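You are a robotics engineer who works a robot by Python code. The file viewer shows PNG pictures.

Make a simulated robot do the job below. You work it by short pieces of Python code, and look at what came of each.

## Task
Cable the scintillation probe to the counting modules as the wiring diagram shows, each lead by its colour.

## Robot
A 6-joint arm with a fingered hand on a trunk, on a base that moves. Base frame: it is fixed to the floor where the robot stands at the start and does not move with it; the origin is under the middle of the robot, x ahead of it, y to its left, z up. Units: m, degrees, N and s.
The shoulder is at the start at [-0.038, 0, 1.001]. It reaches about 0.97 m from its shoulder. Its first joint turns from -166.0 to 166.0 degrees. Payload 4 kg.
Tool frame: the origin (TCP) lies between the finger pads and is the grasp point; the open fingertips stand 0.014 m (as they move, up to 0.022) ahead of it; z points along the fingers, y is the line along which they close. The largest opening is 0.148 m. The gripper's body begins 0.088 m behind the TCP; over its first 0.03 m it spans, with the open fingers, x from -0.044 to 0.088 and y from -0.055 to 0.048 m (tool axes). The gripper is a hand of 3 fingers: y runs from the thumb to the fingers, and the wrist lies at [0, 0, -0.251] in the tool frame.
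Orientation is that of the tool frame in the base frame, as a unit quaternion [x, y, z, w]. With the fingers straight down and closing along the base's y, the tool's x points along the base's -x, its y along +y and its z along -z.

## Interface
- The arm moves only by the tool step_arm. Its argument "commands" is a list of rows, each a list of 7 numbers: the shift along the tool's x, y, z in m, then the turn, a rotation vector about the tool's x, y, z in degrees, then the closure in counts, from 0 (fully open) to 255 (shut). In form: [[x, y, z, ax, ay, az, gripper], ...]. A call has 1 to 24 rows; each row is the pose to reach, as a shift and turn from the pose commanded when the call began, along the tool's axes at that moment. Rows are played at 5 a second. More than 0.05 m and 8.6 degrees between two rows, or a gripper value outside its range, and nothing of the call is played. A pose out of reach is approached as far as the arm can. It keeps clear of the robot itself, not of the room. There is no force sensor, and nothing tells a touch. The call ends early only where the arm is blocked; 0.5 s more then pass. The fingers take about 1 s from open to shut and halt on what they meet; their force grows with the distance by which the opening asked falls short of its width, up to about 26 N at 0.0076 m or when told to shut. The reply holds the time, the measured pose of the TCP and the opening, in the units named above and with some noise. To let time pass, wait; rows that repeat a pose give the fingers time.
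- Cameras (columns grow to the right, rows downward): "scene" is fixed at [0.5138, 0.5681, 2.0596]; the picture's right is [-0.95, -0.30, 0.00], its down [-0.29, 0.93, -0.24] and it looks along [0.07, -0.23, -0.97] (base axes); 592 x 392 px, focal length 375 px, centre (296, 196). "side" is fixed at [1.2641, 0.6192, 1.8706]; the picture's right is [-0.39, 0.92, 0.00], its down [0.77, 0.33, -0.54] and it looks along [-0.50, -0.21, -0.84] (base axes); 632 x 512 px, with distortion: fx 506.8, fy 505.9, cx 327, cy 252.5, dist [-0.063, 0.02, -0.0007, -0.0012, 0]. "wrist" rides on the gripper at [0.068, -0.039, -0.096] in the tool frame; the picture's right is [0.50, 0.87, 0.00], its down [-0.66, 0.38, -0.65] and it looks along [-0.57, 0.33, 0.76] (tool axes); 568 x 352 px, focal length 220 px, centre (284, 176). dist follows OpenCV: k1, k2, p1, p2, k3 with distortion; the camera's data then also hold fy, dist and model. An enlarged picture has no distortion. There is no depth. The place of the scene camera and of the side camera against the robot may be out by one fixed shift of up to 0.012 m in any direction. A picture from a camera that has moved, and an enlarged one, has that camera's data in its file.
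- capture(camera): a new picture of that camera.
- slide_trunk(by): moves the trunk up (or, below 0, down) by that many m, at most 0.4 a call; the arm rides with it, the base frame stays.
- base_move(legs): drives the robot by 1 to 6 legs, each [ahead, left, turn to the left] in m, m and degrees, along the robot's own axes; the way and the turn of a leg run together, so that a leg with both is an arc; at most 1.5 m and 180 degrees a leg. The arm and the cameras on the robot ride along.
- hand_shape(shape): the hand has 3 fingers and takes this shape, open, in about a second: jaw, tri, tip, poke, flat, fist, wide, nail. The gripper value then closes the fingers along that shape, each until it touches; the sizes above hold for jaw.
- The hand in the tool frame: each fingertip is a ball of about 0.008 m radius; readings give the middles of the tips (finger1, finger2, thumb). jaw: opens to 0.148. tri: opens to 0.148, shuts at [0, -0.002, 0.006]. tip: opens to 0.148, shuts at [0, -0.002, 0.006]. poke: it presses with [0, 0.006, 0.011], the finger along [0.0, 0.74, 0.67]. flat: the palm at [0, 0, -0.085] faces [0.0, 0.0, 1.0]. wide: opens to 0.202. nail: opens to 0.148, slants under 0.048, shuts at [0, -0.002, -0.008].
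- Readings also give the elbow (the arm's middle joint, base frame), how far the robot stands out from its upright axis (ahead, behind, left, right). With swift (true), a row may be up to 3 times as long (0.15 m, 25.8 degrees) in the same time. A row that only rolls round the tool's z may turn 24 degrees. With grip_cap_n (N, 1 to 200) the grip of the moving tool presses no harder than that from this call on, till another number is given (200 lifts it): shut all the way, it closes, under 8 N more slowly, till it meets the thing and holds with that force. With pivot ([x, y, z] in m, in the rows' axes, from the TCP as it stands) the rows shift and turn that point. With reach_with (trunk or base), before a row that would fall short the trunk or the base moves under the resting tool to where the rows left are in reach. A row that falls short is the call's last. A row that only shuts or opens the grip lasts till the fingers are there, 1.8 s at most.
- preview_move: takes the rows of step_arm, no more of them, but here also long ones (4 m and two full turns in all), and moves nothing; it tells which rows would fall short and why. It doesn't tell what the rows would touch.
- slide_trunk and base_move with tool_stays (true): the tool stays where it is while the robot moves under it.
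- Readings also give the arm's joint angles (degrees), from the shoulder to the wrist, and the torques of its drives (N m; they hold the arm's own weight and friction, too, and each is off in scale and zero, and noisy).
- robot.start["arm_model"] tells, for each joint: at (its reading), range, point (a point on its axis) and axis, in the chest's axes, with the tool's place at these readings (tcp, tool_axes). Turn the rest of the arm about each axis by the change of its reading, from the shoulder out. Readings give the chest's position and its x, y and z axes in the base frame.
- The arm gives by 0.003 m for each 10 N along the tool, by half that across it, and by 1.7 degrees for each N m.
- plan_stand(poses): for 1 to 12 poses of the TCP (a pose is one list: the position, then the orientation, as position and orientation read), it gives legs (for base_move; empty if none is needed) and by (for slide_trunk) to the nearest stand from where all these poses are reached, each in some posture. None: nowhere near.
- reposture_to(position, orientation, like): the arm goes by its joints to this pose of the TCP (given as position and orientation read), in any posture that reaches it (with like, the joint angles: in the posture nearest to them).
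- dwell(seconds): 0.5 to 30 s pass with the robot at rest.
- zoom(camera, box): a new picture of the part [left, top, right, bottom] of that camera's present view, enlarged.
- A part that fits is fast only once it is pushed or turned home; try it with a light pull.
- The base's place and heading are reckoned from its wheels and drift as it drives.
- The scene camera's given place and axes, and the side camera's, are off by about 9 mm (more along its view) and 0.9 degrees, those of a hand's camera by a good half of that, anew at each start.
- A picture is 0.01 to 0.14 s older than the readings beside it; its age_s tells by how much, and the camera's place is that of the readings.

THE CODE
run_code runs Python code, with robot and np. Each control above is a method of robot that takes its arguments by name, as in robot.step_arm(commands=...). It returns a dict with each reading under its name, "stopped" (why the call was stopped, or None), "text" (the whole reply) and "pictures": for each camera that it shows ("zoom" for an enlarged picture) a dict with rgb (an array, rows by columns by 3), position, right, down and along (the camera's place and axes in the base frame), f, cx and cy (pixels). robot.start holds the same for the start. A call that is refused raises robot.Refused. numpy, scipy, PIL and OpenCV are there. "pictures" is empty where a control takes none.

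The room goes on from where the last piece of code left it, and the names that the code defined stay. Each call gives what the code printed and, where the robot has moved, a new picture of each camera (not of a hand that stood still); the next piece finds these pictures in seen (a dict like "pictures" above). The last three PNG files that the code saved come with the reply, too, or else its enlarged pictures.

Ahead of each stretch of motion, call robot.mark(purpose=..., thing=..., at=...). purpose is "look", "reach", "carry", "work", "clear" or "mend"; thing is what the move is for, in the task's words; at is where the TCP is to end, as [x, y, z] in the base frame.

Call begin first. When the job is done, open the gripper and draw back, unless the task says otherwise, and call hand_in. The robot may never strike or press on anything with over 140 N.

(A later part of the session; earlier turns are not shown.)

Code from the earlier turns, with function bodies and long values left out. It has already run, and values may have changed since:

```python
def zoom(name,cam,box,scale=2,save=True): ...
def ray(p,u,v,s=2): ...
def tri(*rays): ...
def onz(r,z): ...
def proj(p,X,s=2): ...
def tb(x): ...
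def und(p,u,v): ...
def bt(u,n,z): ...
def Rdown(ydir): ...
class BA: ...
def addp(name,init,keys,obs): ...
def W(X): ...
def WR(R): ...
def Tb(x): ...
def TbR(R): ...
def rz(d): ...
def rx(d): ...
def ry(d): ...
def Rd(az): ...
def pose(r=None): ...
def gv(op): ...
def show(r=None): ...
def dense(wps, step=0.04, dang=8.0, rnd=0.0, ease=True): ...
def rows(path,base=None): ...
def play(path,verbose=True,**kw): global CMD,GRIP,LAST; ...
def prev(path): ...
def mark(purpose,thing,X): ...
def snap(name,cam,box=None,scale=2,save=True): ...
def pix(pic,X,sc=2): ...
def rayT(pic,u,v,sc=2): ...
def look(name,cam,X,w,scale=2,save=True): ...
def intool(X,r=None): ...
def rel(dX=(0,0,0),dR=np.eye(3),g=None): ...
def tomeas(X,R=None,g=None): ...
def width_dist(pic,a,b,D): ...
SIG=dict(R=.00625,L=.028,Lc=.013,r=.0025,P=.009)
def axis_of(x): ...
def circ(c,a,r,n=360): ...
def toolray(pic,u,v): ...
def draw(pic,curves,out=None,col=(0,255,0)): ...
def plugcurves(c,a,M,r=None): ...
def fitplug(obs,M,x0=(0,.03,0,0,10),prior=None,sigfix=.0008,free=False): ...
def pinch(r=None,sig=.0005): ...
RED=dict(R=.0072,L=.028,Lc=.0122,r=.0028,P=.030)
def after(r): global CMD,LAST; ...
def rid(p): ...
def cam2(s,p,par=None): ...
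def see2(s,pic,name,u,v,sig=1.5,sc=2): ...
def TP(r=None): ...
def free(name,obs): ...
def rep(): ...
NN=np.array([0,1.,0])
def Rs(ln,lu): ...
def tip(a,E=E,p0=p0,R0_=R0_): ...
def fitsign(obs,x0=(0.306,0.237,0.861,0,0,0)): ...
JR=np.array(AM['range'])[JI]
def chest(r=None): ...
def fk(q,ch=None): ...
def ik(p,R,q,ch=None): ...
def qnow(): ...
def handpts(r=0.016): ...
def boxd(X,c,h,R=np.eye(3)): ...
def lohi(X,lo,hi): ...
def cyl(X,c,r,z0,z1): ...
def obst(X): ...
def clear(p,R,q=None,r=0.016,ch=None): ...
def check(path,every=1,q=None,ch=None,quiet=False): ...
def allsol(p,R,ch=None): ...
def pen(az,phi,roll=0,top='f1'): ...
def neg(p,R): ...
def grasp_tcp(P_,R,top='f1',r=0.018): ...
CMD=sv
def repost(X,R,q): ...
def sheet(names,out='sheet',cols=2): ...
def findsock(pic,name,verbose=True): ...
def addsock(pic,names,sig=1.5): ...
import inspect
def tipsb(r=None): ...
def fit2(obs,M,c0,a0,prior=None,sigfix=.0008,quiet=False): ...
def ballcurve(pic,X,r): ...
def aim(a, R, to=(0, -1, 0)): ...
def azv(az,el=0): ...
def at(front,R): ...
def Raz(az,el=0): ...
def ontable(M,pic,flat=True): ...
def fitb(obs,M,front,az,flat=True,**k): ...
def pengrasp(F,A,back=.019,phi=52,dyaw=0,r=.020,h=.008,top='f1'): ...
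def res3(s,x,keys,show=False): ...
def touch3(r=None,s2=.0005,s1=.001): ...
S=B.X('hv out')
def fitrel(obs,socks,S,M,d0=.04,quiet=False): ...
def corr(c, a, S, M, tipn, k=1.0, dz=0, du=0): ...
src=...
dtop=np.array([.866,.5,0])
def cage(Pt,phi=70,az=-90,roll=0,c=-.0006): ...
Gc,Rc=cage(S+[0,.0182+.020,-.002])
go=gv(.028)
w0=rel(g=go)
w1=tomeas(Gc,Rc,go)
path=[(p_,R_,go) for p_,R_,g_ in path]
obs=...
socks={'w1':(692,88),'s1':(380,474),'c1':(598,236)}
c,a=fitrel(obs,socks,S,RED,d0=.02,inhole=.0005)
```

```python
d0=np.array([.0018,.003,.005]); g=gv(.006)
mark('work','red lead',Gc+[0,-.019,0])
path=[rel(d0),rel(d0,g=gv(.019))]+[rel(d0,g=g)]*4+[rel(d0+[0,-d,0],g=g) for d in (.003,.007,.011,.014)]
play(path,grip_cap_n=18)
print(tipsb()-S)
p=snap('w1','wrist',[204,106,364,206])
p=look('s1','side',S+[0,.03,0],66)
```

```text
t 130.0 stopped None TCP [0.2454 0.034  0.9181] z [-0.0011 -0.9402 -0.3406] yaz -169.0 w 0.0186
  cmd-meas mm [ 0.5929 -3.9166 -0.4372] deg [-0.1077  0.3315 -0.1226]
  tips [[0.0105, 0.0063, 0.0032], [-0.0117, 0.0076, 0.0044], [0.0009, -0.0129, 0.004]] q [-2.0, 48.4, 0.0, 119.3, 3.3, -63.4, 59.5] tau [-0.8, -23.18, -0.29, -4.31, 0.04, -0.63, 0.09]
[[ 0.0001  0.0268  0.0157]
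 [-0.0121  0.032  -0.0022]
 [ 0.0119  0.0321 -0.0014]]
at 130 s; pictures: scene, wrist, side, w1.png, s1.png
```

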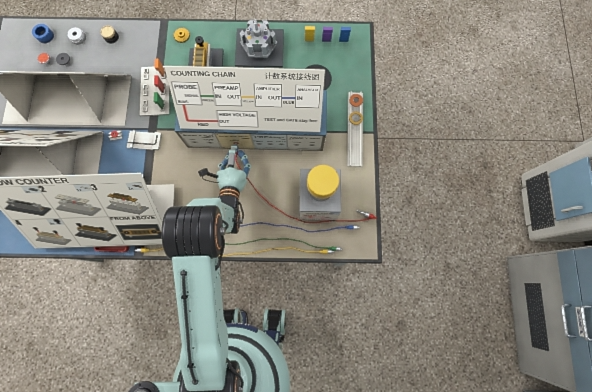

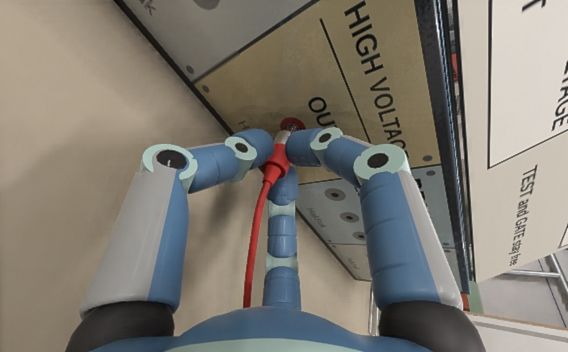

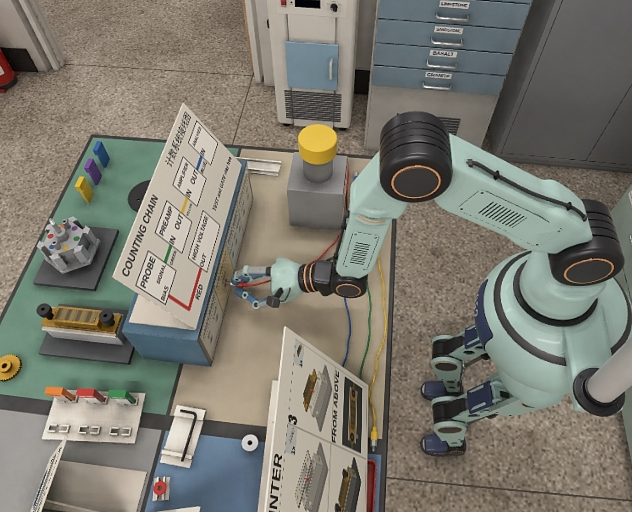

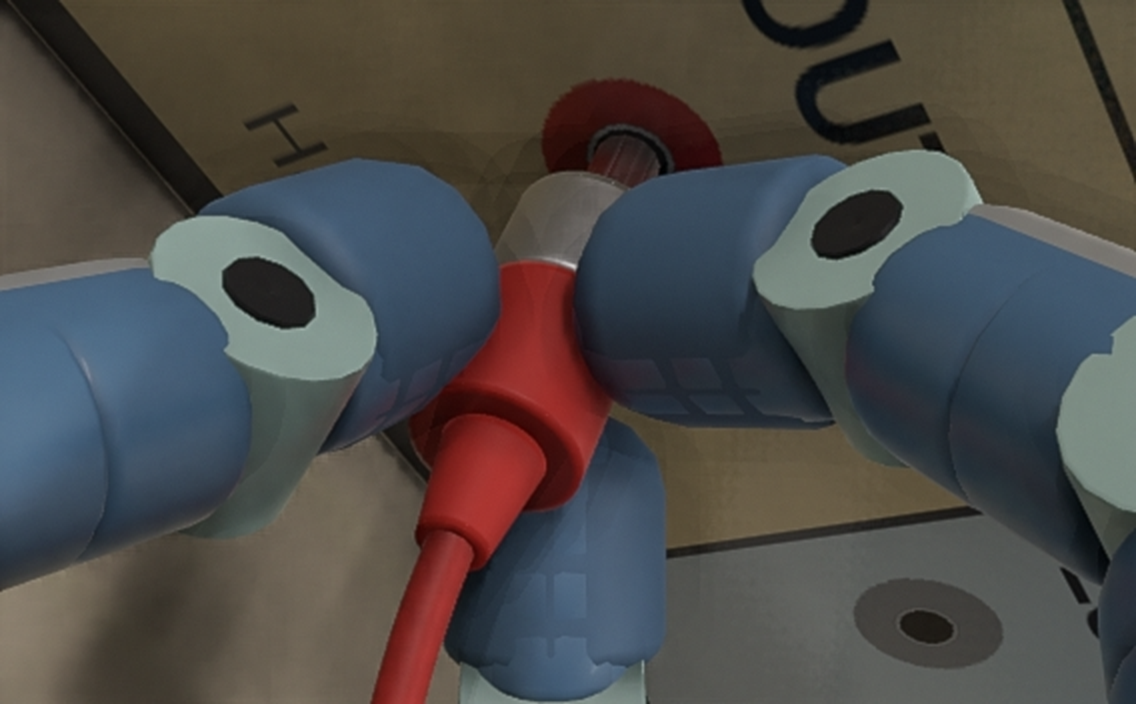

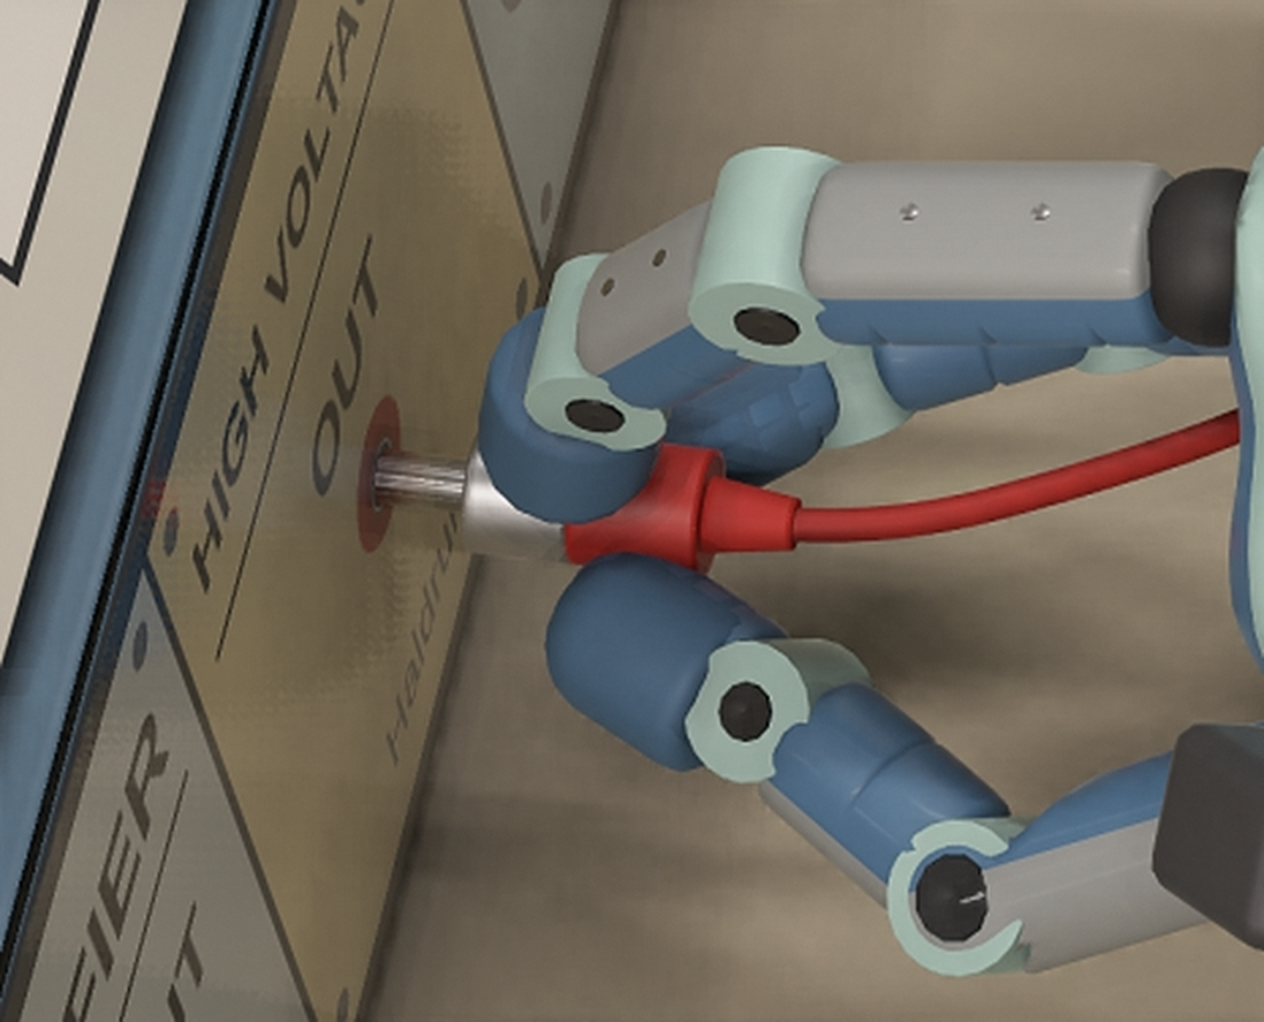

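```python
play([rel([0,-d,-.001]) for d in (.004,.008,.011,.0135)])
print(tipsb()-S)
p=snap('w1','wrist',[204,106,364,206])
p=look('s1','side',S+[0,.03,0],66)
```

```text
t 131.2 stopped None TCP [0.2463 0.0225 0.9171] z [-0.0011 -0.9402 -0.3406] yaz -169.0 w 0.0191
  cmd-meas mm [-0.3202 -5.9211 -0.4372] deg [-0.1077  0.3315 -0.1226]
  tips [[0.0105, 0.0063, 0.0032], [-0.0111, 0.007, 0.0032], [0.0009, -0.0129, 0.004]] q [-1.9, 48.8, 0.0, 117.1, 3.3, -61.5, 59.4] tau [-0.96, -23.79, -0.31, -5.42, -0.09, -0.71, 0.08]
[[ 0.001   0.0153  0.0147]
 [-0.0104  0.0216 -0.0026]
 [ 0.0129  0.0206 -0.0024]]
at 131 s; pictures: scene, wrist, side, w1.png, s1.png
```

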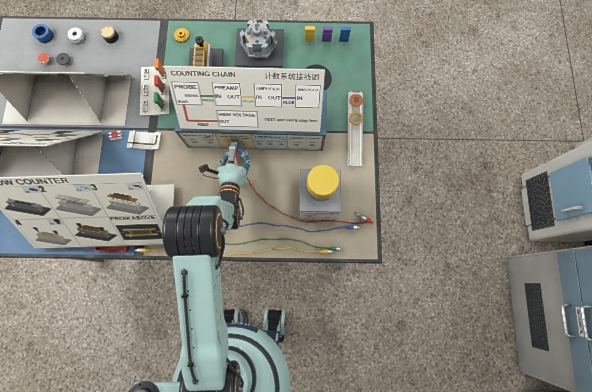

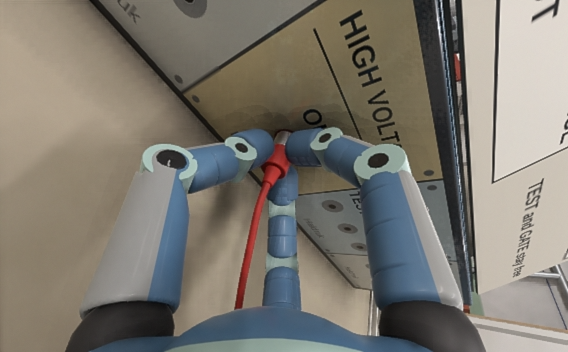

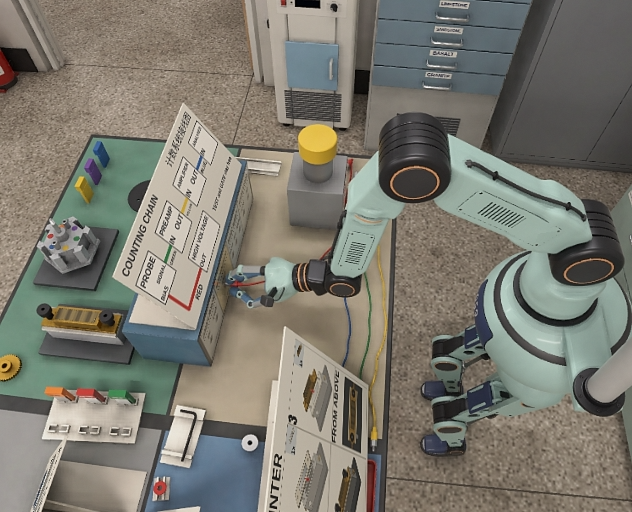

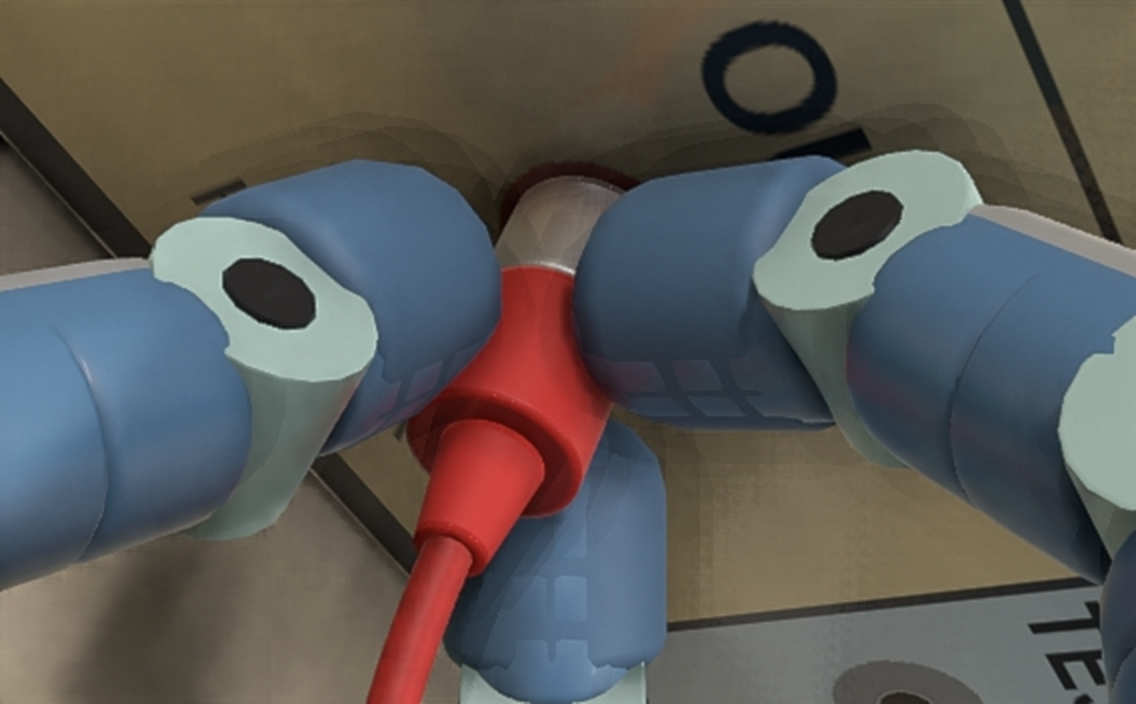

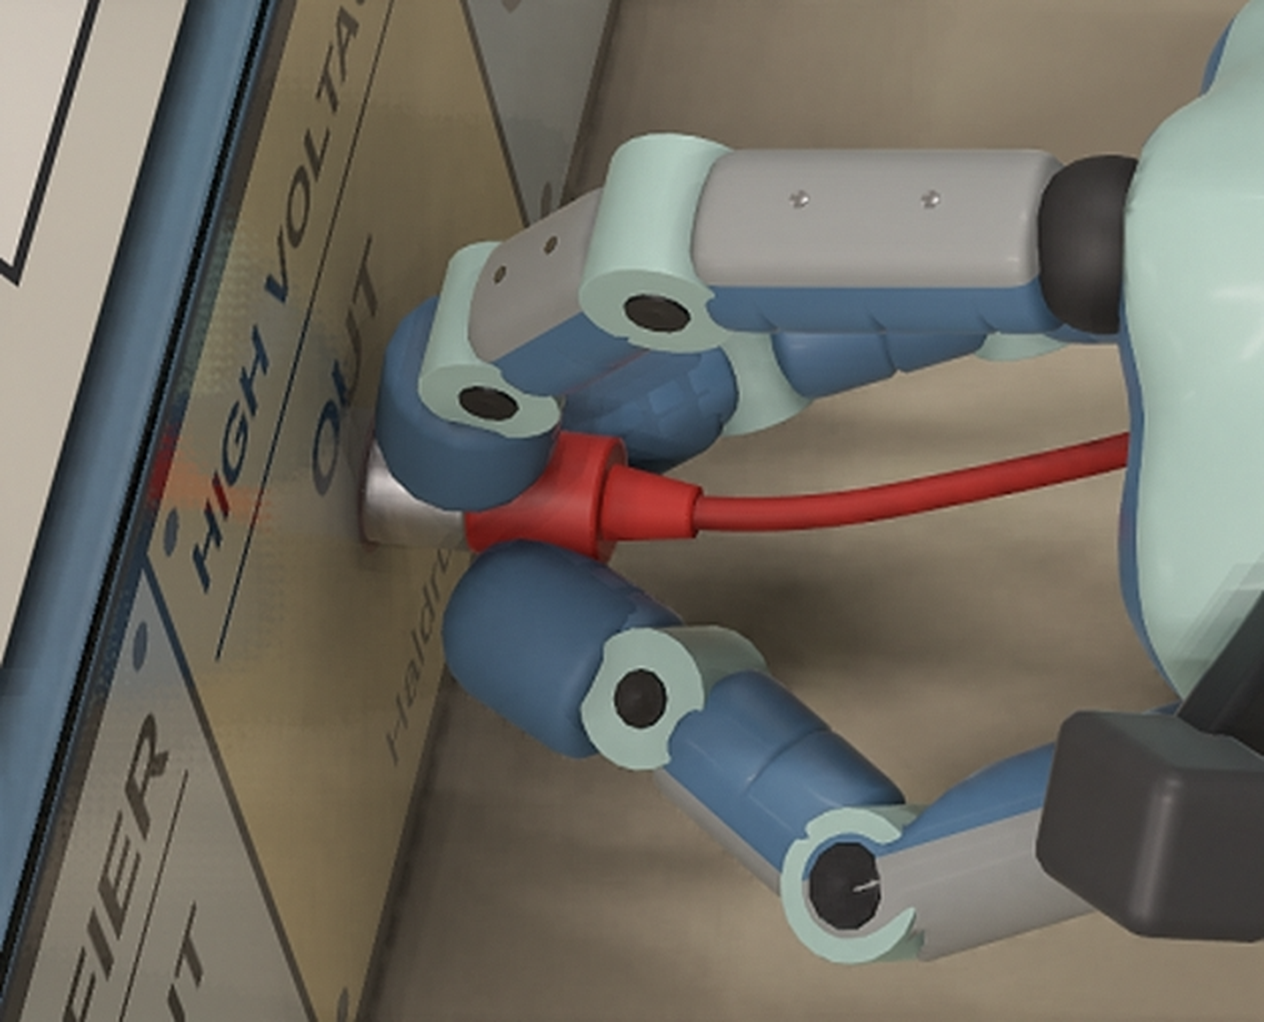

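```python
play([rel([0,-d,0]) for d in (.002,.004)])
p=look('s2','side',S+[0,.015,0],40)
```

```text
t 132.0 stopped None TCP [0.2451 0.0204 0.9187] z [-0.001  -0.9391 -0.3438] yaz -168.9 w 0.0194
  cmd-meas mm [ 0.843  -7.8749 -2.0372] deg [-0.301   0.2933 -0.146 ]
  tips [[0.0086, 0.006, 0.0024], [-0.0118, 0.0072, 0.003], [0.0009, -0.0129, 0.004]] q [-1.9, 48.8, 0.0, 116.7, 3.3, -61.0, 59.4] tau [-0.29, -25.32, -0.49, -7.52, -0.03, -0.99, 0.09]
at 132 s; pictures: scene, wrist, side, s2.png
```

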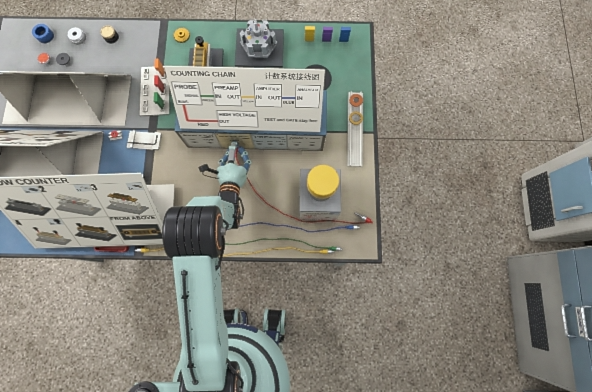

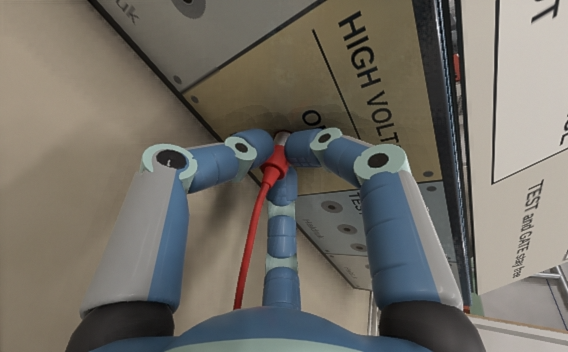

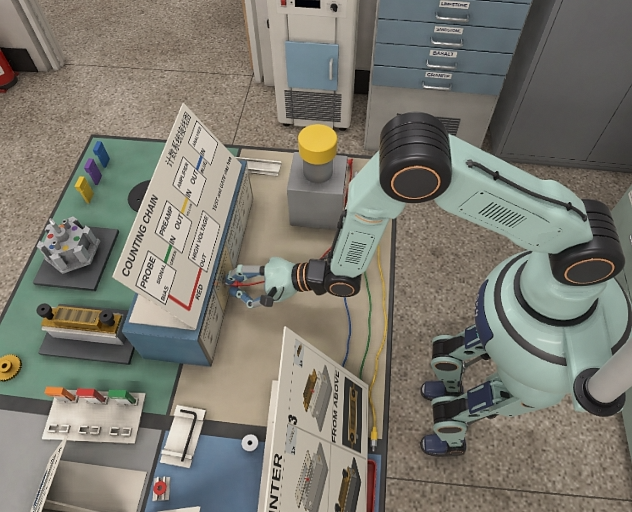

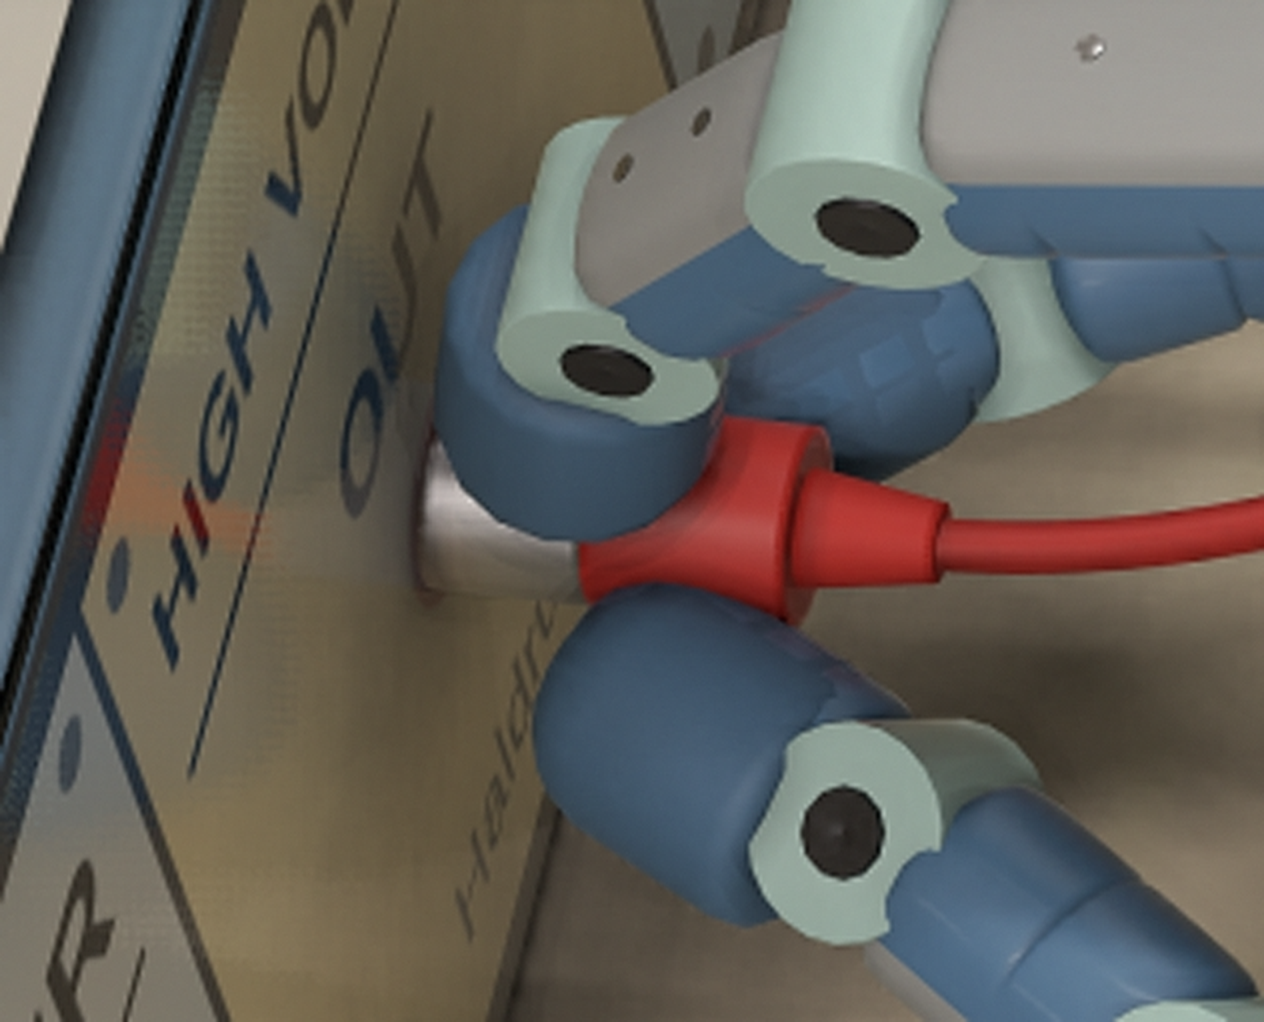

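```python
play([rel([0,d,.001]) for d in (.005,.009,.0125)])
p=look('s3','side',S+[0,.015,0],40)
```

```text
t 133.0 stopped None TCP [0.2467 0.0226 0.9181] z [ 0.0001 -0.9406 -0.3396] yaz -169.0 w 0.0186
  cmd-meas mm [-0.7617  2.5073 -0.4372] deg [-0.049   0.4045 -0.1741]
  tips [[0.0095, 0.0063, 0.003], [-0.0117, 0.0076, 0.0033], [0.0009, -0.0129, 0.004]] q [-1.9, 48.7, 0.0, 117.5, 3.3, -62.1, 59.5] tau [-1.61, -19.42, -0.14, -1.05, 0.05, 0.0, 0.06]
at 133 s; pictures: scene, wrist, side, s3.png
```

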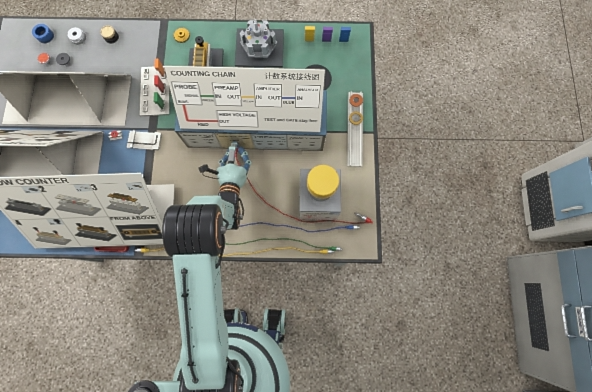

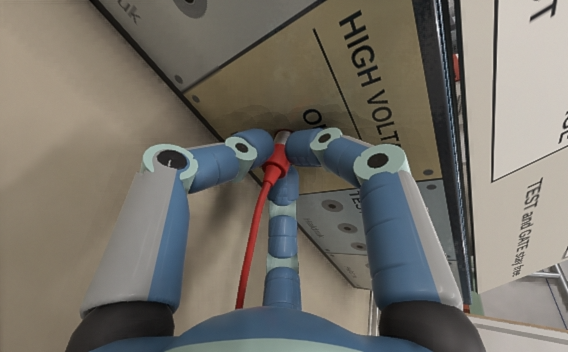

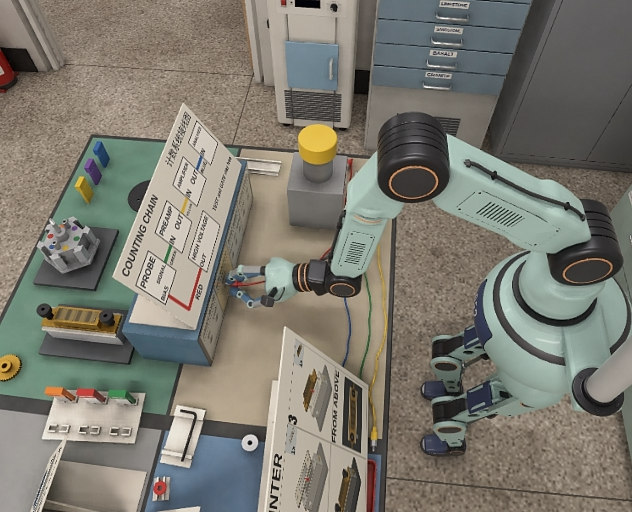

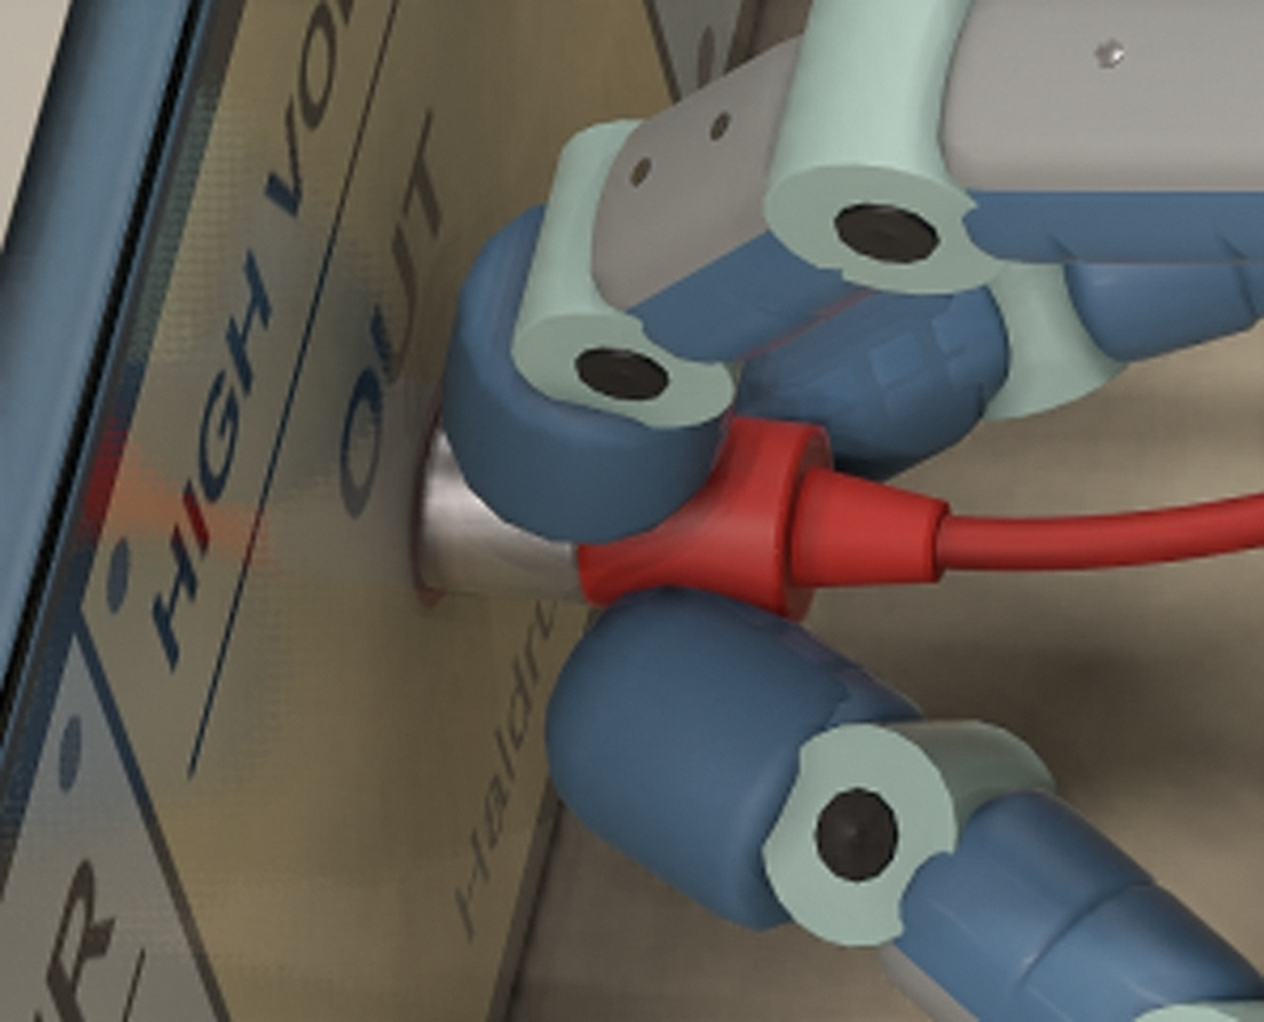

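```python
p=look('d_n1','scene',np.array([-.12,.28,.866]),80)
p=look('s_n1','side',np.array([-.10,.29,.866]),90)
p=look('d_f1','scene',np.array([.42,.29,.866]),130)
```

```text
at 133 s; pictures: d_n1.png, s_n1.png, d_f1.png
```

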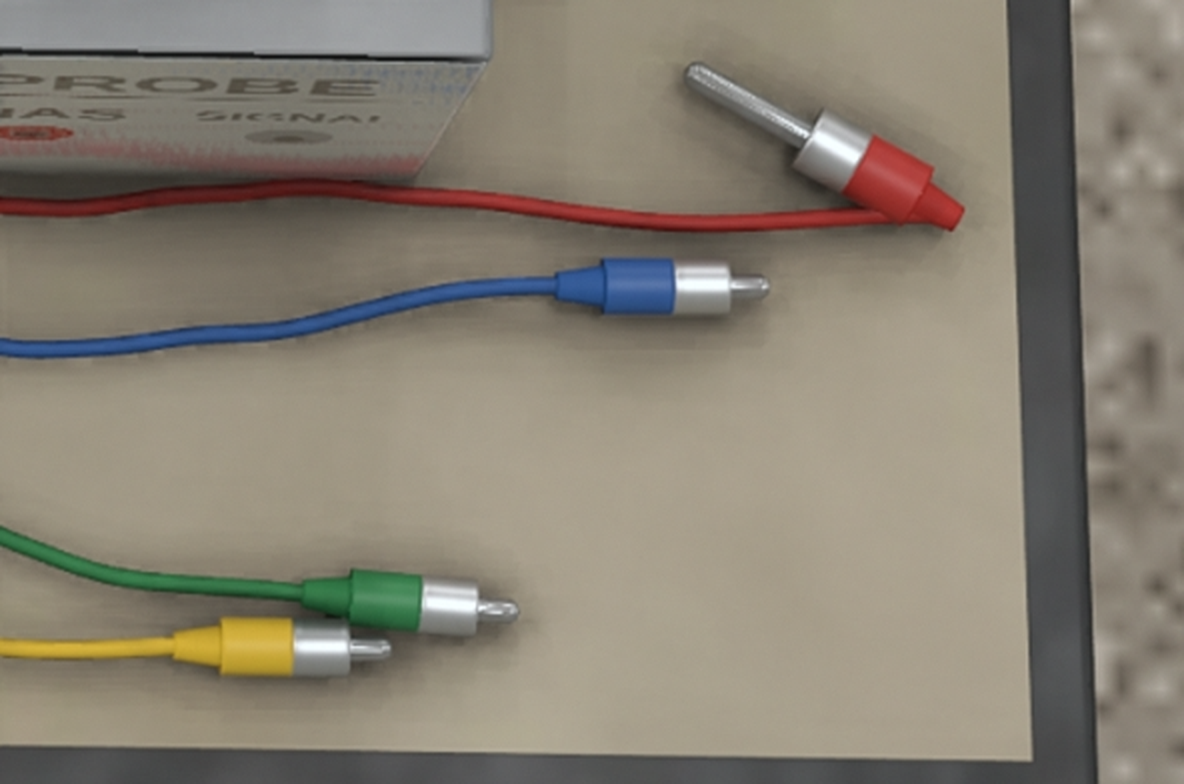

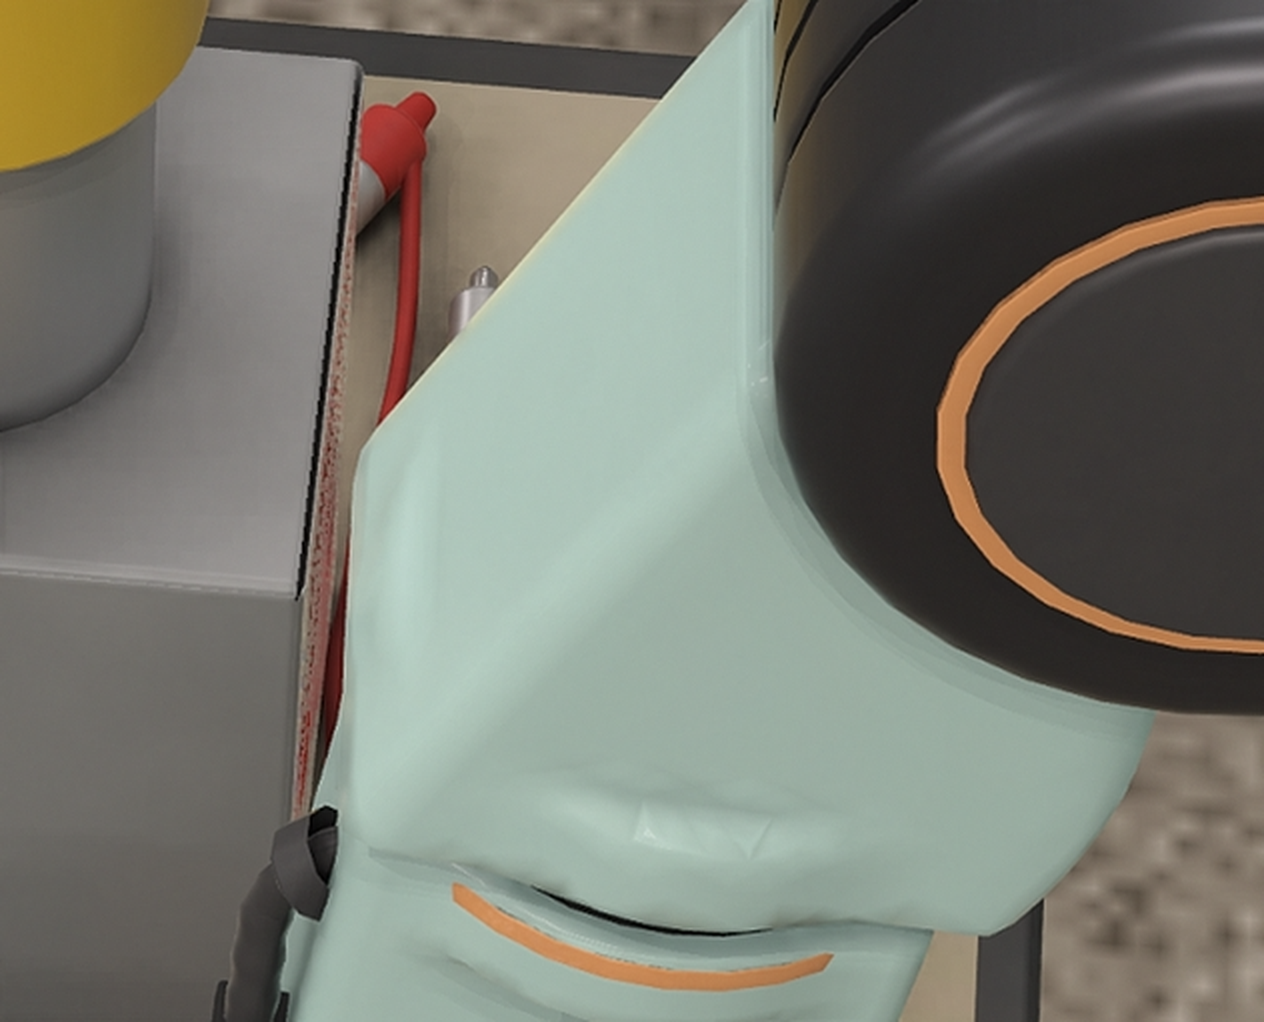

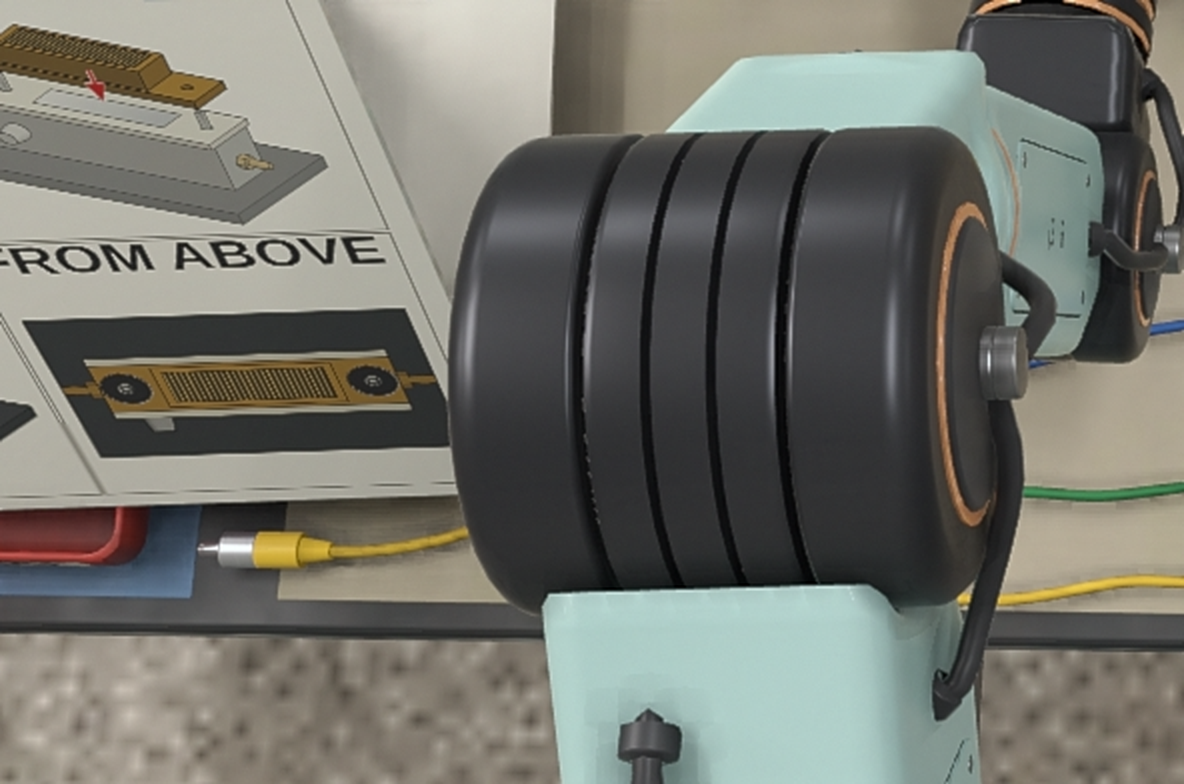

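```python
def onplane(pic,u,v,z):
    o,d=rayT(pic,u,v); return o+d*(z-o[2])/d[2]
def plug2(pic,ball,boot,M):
    z=.86+M['R']; b=onplane(pic,*ball,z); e=onplane(pic,*boot,z); a=(b-e)/np.linalg.norm(b-e)
    Fr=(b-a*(M['P']-M['r'])+e+a*(M['L']+.0102))/2
    print('front',Fr.round(4),'az %.1f'%np.degrees(np.arctan2(a[1],a[0])),'len %.1f'%(1000*np.linalg.norm(b-e))); return Fr,a
PL={}
PL['blue']=plug2('d_n1',(758,286),(556,286),SIG)
PL['green']=plug2('d_n1',(508,611),(303,593),SIG)
PL['yellow']=plug2('d_n1',(379,649),(175,645),SIG)
PL['A']=plug2('d_n1',(697,75),(957,219),RED)
for uv in [(900,216),(720,222),(600,213),(430,195),(300,186),(100,205)]: print('red cord',onplane('d_n1',*uv,.862).round(4))
for uv in [(200,583),(100,572),(0,535)]: print('green cord',onplane('d_n1',*uv,.862).round(4))
for nm in PL:
    F,A=PL[nm]
    for top in('f1','th'):
      for dy in (-30,-15,0,15,30):
        G,RG=pengrasp(F,A,.019,50,dy,top=top)
        try:
            q=neg(G,RG)
        except Exception as e: print(nm,top,dy,e); continue
        if q is None: print(nm,top,dy,None); continue
        q=np.array(q[0] if isinstance(q,tuple) else q); c=clear(G,RG,q,.018)
        print(nm,top,dy,q.round(0),'probe',c['probe'])
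```

```text
front [-0.1495  0.2577  0.8662] az -178.7 len 43.6
front [-0.0951  0.3281  0.8662] az 176.3 len 43.7
front [-0.0679  0.3372  0.8662] az -179.8 len 43.3
front [-0.1657  0.2243  0.8672] az -28.5 len 63.5
red cord [-0.1872  0.2409  0.862 ]
red cord [-0.1481  0.2431  0.862 ]
red cord [-0.1221  0.2417  0.862 ]
red cord [-0.0852  0.2386  0.862 ]
red cord [-0.0569  0.2373  0.862 ]
red cord [-0.0135  0.2425  0.862 ]
green cord [-0.0358  0.3237  0.862 ]
green cord [-0.0144  0.3219  0.862 ]
green cord [0.0071 0.3145 0.862 ]
blue f1 -30 [ 21.  52.  93. 120. -58.  25.] probe (-59, 'palm')
blue f1 -15 [ 21.  48. 105. 103. -49.  31.] probe (-47, 'palm')
blue f1 0 [ 22.  45. 114.  81. -44.  40.] probe (-29, 'cam')
blue f1 15 [ 26.  43. 122.  55. -42.  52.] probe (-38, 'cam')
blue f1 30 [ 32.  42. 128.  28. -44.  60.] probe (-34, 'cam')
blue th -30 [ 21.  52.  93. 120. -58. 145.] probe (-59, 'palm')
blue th -15 [ 21.  48. 105. 103. -49. 151.] probe (-47, 'palm')
blue th 0 [ 22.  45. 114.  81. -44. 160.] probe (-25, 'palm')
blue th 15 [ 26.  43. 122.  55. -42. 172.] probe (-15, 'f150')
blue th 30 [  32.   42.  128.   28.  -44. -180.] probe (-2, 'f150')
green f1 -30 [ 18.  47. 108. 121. -56.  37.] probe (-25, 'wrist')
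green f1 -15 [ 17.  44. 118. 104. -50.  43.] probe (-15, 'cam')
green f1 0 [ 18.  42. 127.  82. -47.  53.] probe (-6, 'cam')
green f1 15 [ 21.  41. 135.  57. -49.  62.] probe (9, 'cam')
green f1 30 [ 27.  41. 141.  33. -54.  68.] probe (28, 'cam')
green th -30 [ 18.  47. 108. 121. -56. 157.] probe (-25, 'wrist')
green th -15 [ 17.  44. 118. 104. -50. 163.] probe (12, 'wrist')
green th 0 [ 18.  42. 127.  82. -47. 173.] probe (37, 'palm')
green th 15 [  21.   41.  135.   57.  -49. -178.] probe (49, 'f150')
green th 30 [  27.   41.  141.   33.  -54. -172.] probe (62, 'f150')
yellow f1 -30 [ 15.  45. 114. 118. -55.  41.] probe (-8, 'cam')
yellow f1 -15 [ 14.  42. 123. 100. -50.  49.] probe (-3, 'cam')
yellow f1 0 [ 15.  41. 132.  77. -48.  59.] probe (8, 'cam')
yellow f1 15 [ 18.  40. 140.  53. -52.  67.] probe (24, 'cam')
yellow f1 30 [ 25.  41. 146.  30. -59.  70.] probe (43, 'cam')
yellow th -30 [ 15.  45. 114. 118. -55. 161.] probe (11, 'wrist')
yellow th -15 [ 14.  42. 123. 100. -50. 169.] probe (31, 'palm')
yellow th 0 [ 15.  41. 132.  77. -48. 179.] probe (50, 'f150')
yellow th 15 [  18.   40.  140.   53.  -52. -173.] probe (63, 'f150')
yellow th 30 [  25.   41.  146.   30.  -59. -170.] probe (75, 'f150')
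A f1 -30 [  62.   58.   84. -113.  -63.  100.] probe (77, 'f270')
A f1 -15 [  61.   64.   70. -125.  -74.  102.] probe (77, 'f30')
A f1 0 [  59.   72.   52. -134.  -87.  102.] probe (75, 'f30')
A f1 15 [  57.   84.   25. -140. -104.  103.] probe (73, 'f30')
A f1 30 None
A th -30 [  62.   58.   84. -113.  -63. -140.] probe (76, 'f150')
A th -15 [  61.   64.   70. -125.  -74. -138.] probe (78, 'f270')
A th 0 [  59.   72.   52. -134.  -87. -138.] probe (76, 'tip')
A th 15 [  57.   84.   25. -140. -104. -137.] probe (74, 'tip')
A th 30 None
at 133 s; pictures: none, as the robot has not moved
```

```python
print(JR)
F,A=PL['green']; G,RG=pengrasp(F,A,.001,50,13,r=.0185)
go=gv(.030); p0=Tb(CMD[0]); Rn=TbR(CMD[1])
wps=[(p0+[0,.012,.016],Rn,go),(np.array([.225,.10,.98]),pen(-100,52),go),(np.array([.13,.22,.97]),pen(-135,32),gv(.024)),(np.array([.0,.335,.93]),pen(-165,42),gv(.022)),(G+[.005,.006,.025],RG,gv(.022))]
path=dense(wps,step=.04,dang=8,rnd=1.5); q=check(path,2)
for dy in (10,13,16):
    G2,R2=pengrasp(F,A,.023,50,dy,r=.0185); print(dy,clear(G2,R2,ik(G2,R2,q)[0],.018))
```

```text
[[-164.  164.]
 [ -84.  118.]
 [   2.  147.]
 [-164.  164.]
 [-115.  115.]
 [-172.  172.]]
0 [0.245 0.037 0.932] [ -2.  46. 121.   5. -61.  59.] dq 3 
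2 [0.227 0.088 0.968] [ -4.  31. 129.  17. -42.  55.] dq 10 
4 [0.197 0.135 0.977] [ -4.  23. 131.  38. -29.  45.] dq 11 
6 [0.161 0.181 0.973] [ -2.  20. 133.  64. -24.  29.] dq 14 
8 [0.115 0.232 0.965] [  2.  18. 135.  82. -24.  20.] dq 6 
10 [0.059 0.283 0.948] [  6.  20. 140.  76. -31.  36.] dq 9 
12 [-0.002  0.324  0.93 ] [ 13.  26. 142.  68. -38.  51.] dq 6 
14 [-0.074  0.334  0.909] [ 21.  34. 137.  61. -45.  58.] dq 4 
15 [-0.09   0.334  0.904] [ 23.  36. 136.  60. -47.  58.] dq 2 
rows 16 max dq 14 {'table': (23, 'f150', 15), 'bin': (16, 'tip', 0), 'diag': (37, 'f30', 0), 'probe': (14, 'cam', 15), 'sign': (127, 'cam', 2)}
10 {'table': (-1, 'f150'), 'bin': (239, 'cam'), 'diag': (245, 'cam'), 'probe': (3, 'cam'), 'sign': (270, 'wrist')}
13 {'table': (-1, 'f150'), 'bin': (242, 'cam'), 'diag': (248, 'cam'), 'probe': (6, 'cam'), 'sign': (274, 'wrist')}
16 {'table': (-1, 'f150'), 'bin': (245, 'cam'), 'diag': (252, 'cam'), 'probe': (10, 'cam'), 'sign': (278, 'wrist')}
at 133 s; pictures: none, as the robot has not moved
```

```python
G,RG=pengrasp(F,A,.001,50,14,r=.019)
p0=Tb(CMD[0])+[0,-.002,0]
mark('clear','red lead',p0+[0,.012,.016])
play([(p0,Rn,gv(.02)),(p0,Rn,go)],verbose=False)
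wps=[(p0+[0,.012,.016],Rn,go),(np.array([.225,.10,.98]),pen(-100,52),go),(np.array([.13,.22,.97]),pen(-135,32),gv(.026)),(np.array([.0,.335,.93]),pen(-165,42),gv(.023)),(G+[0,0,.018],RG,gv(.0225))]
path=dense(wps,step=.04,dang=8,rnd=1.5)
path=[(p_,R_,go if i<5 else gv(.0225)) for i,(p_,R_,g_) in enumerate(path)]
mark('reach','green lead',G)
play(path)
print(tipsb())
p=snap('w1','wrist',[194,96,354,196])
p=look('s1','side',F,70)
p=look('c1','scene',F,66)
```

```text
t 138.2 stopped None TCP [-0.0952  0.3267  0.8957] z [-0.7501 -0.1371 -0.6469] yaz 121.0 w 0.0215
  cmd-meas mm [-0.3793  1.1273  1.434 ] deg [-0.18    0.2813 -0.1352]
  tips [[0.0154, 0.0096, 0.0061], [-0.0168, 0.0094, 0.0063], [-0.0003, -0.0186, 0.0061]] q [23.6, 37.6, 0.0, 134.6, 58.1, -46.3, 58.5] tau [-0.16, -18.84, -0.31, -1.82, 0.18, -0.59, 0.16]
[[-0.1115  0.3243  0.9056]
 [-0.0967  0.3433  0.8842]
 [-0.0908  0.3113  0.8844]]
at 138 s; pictures: scene, wrist, side, w1.png, s1.png, c1.png
```

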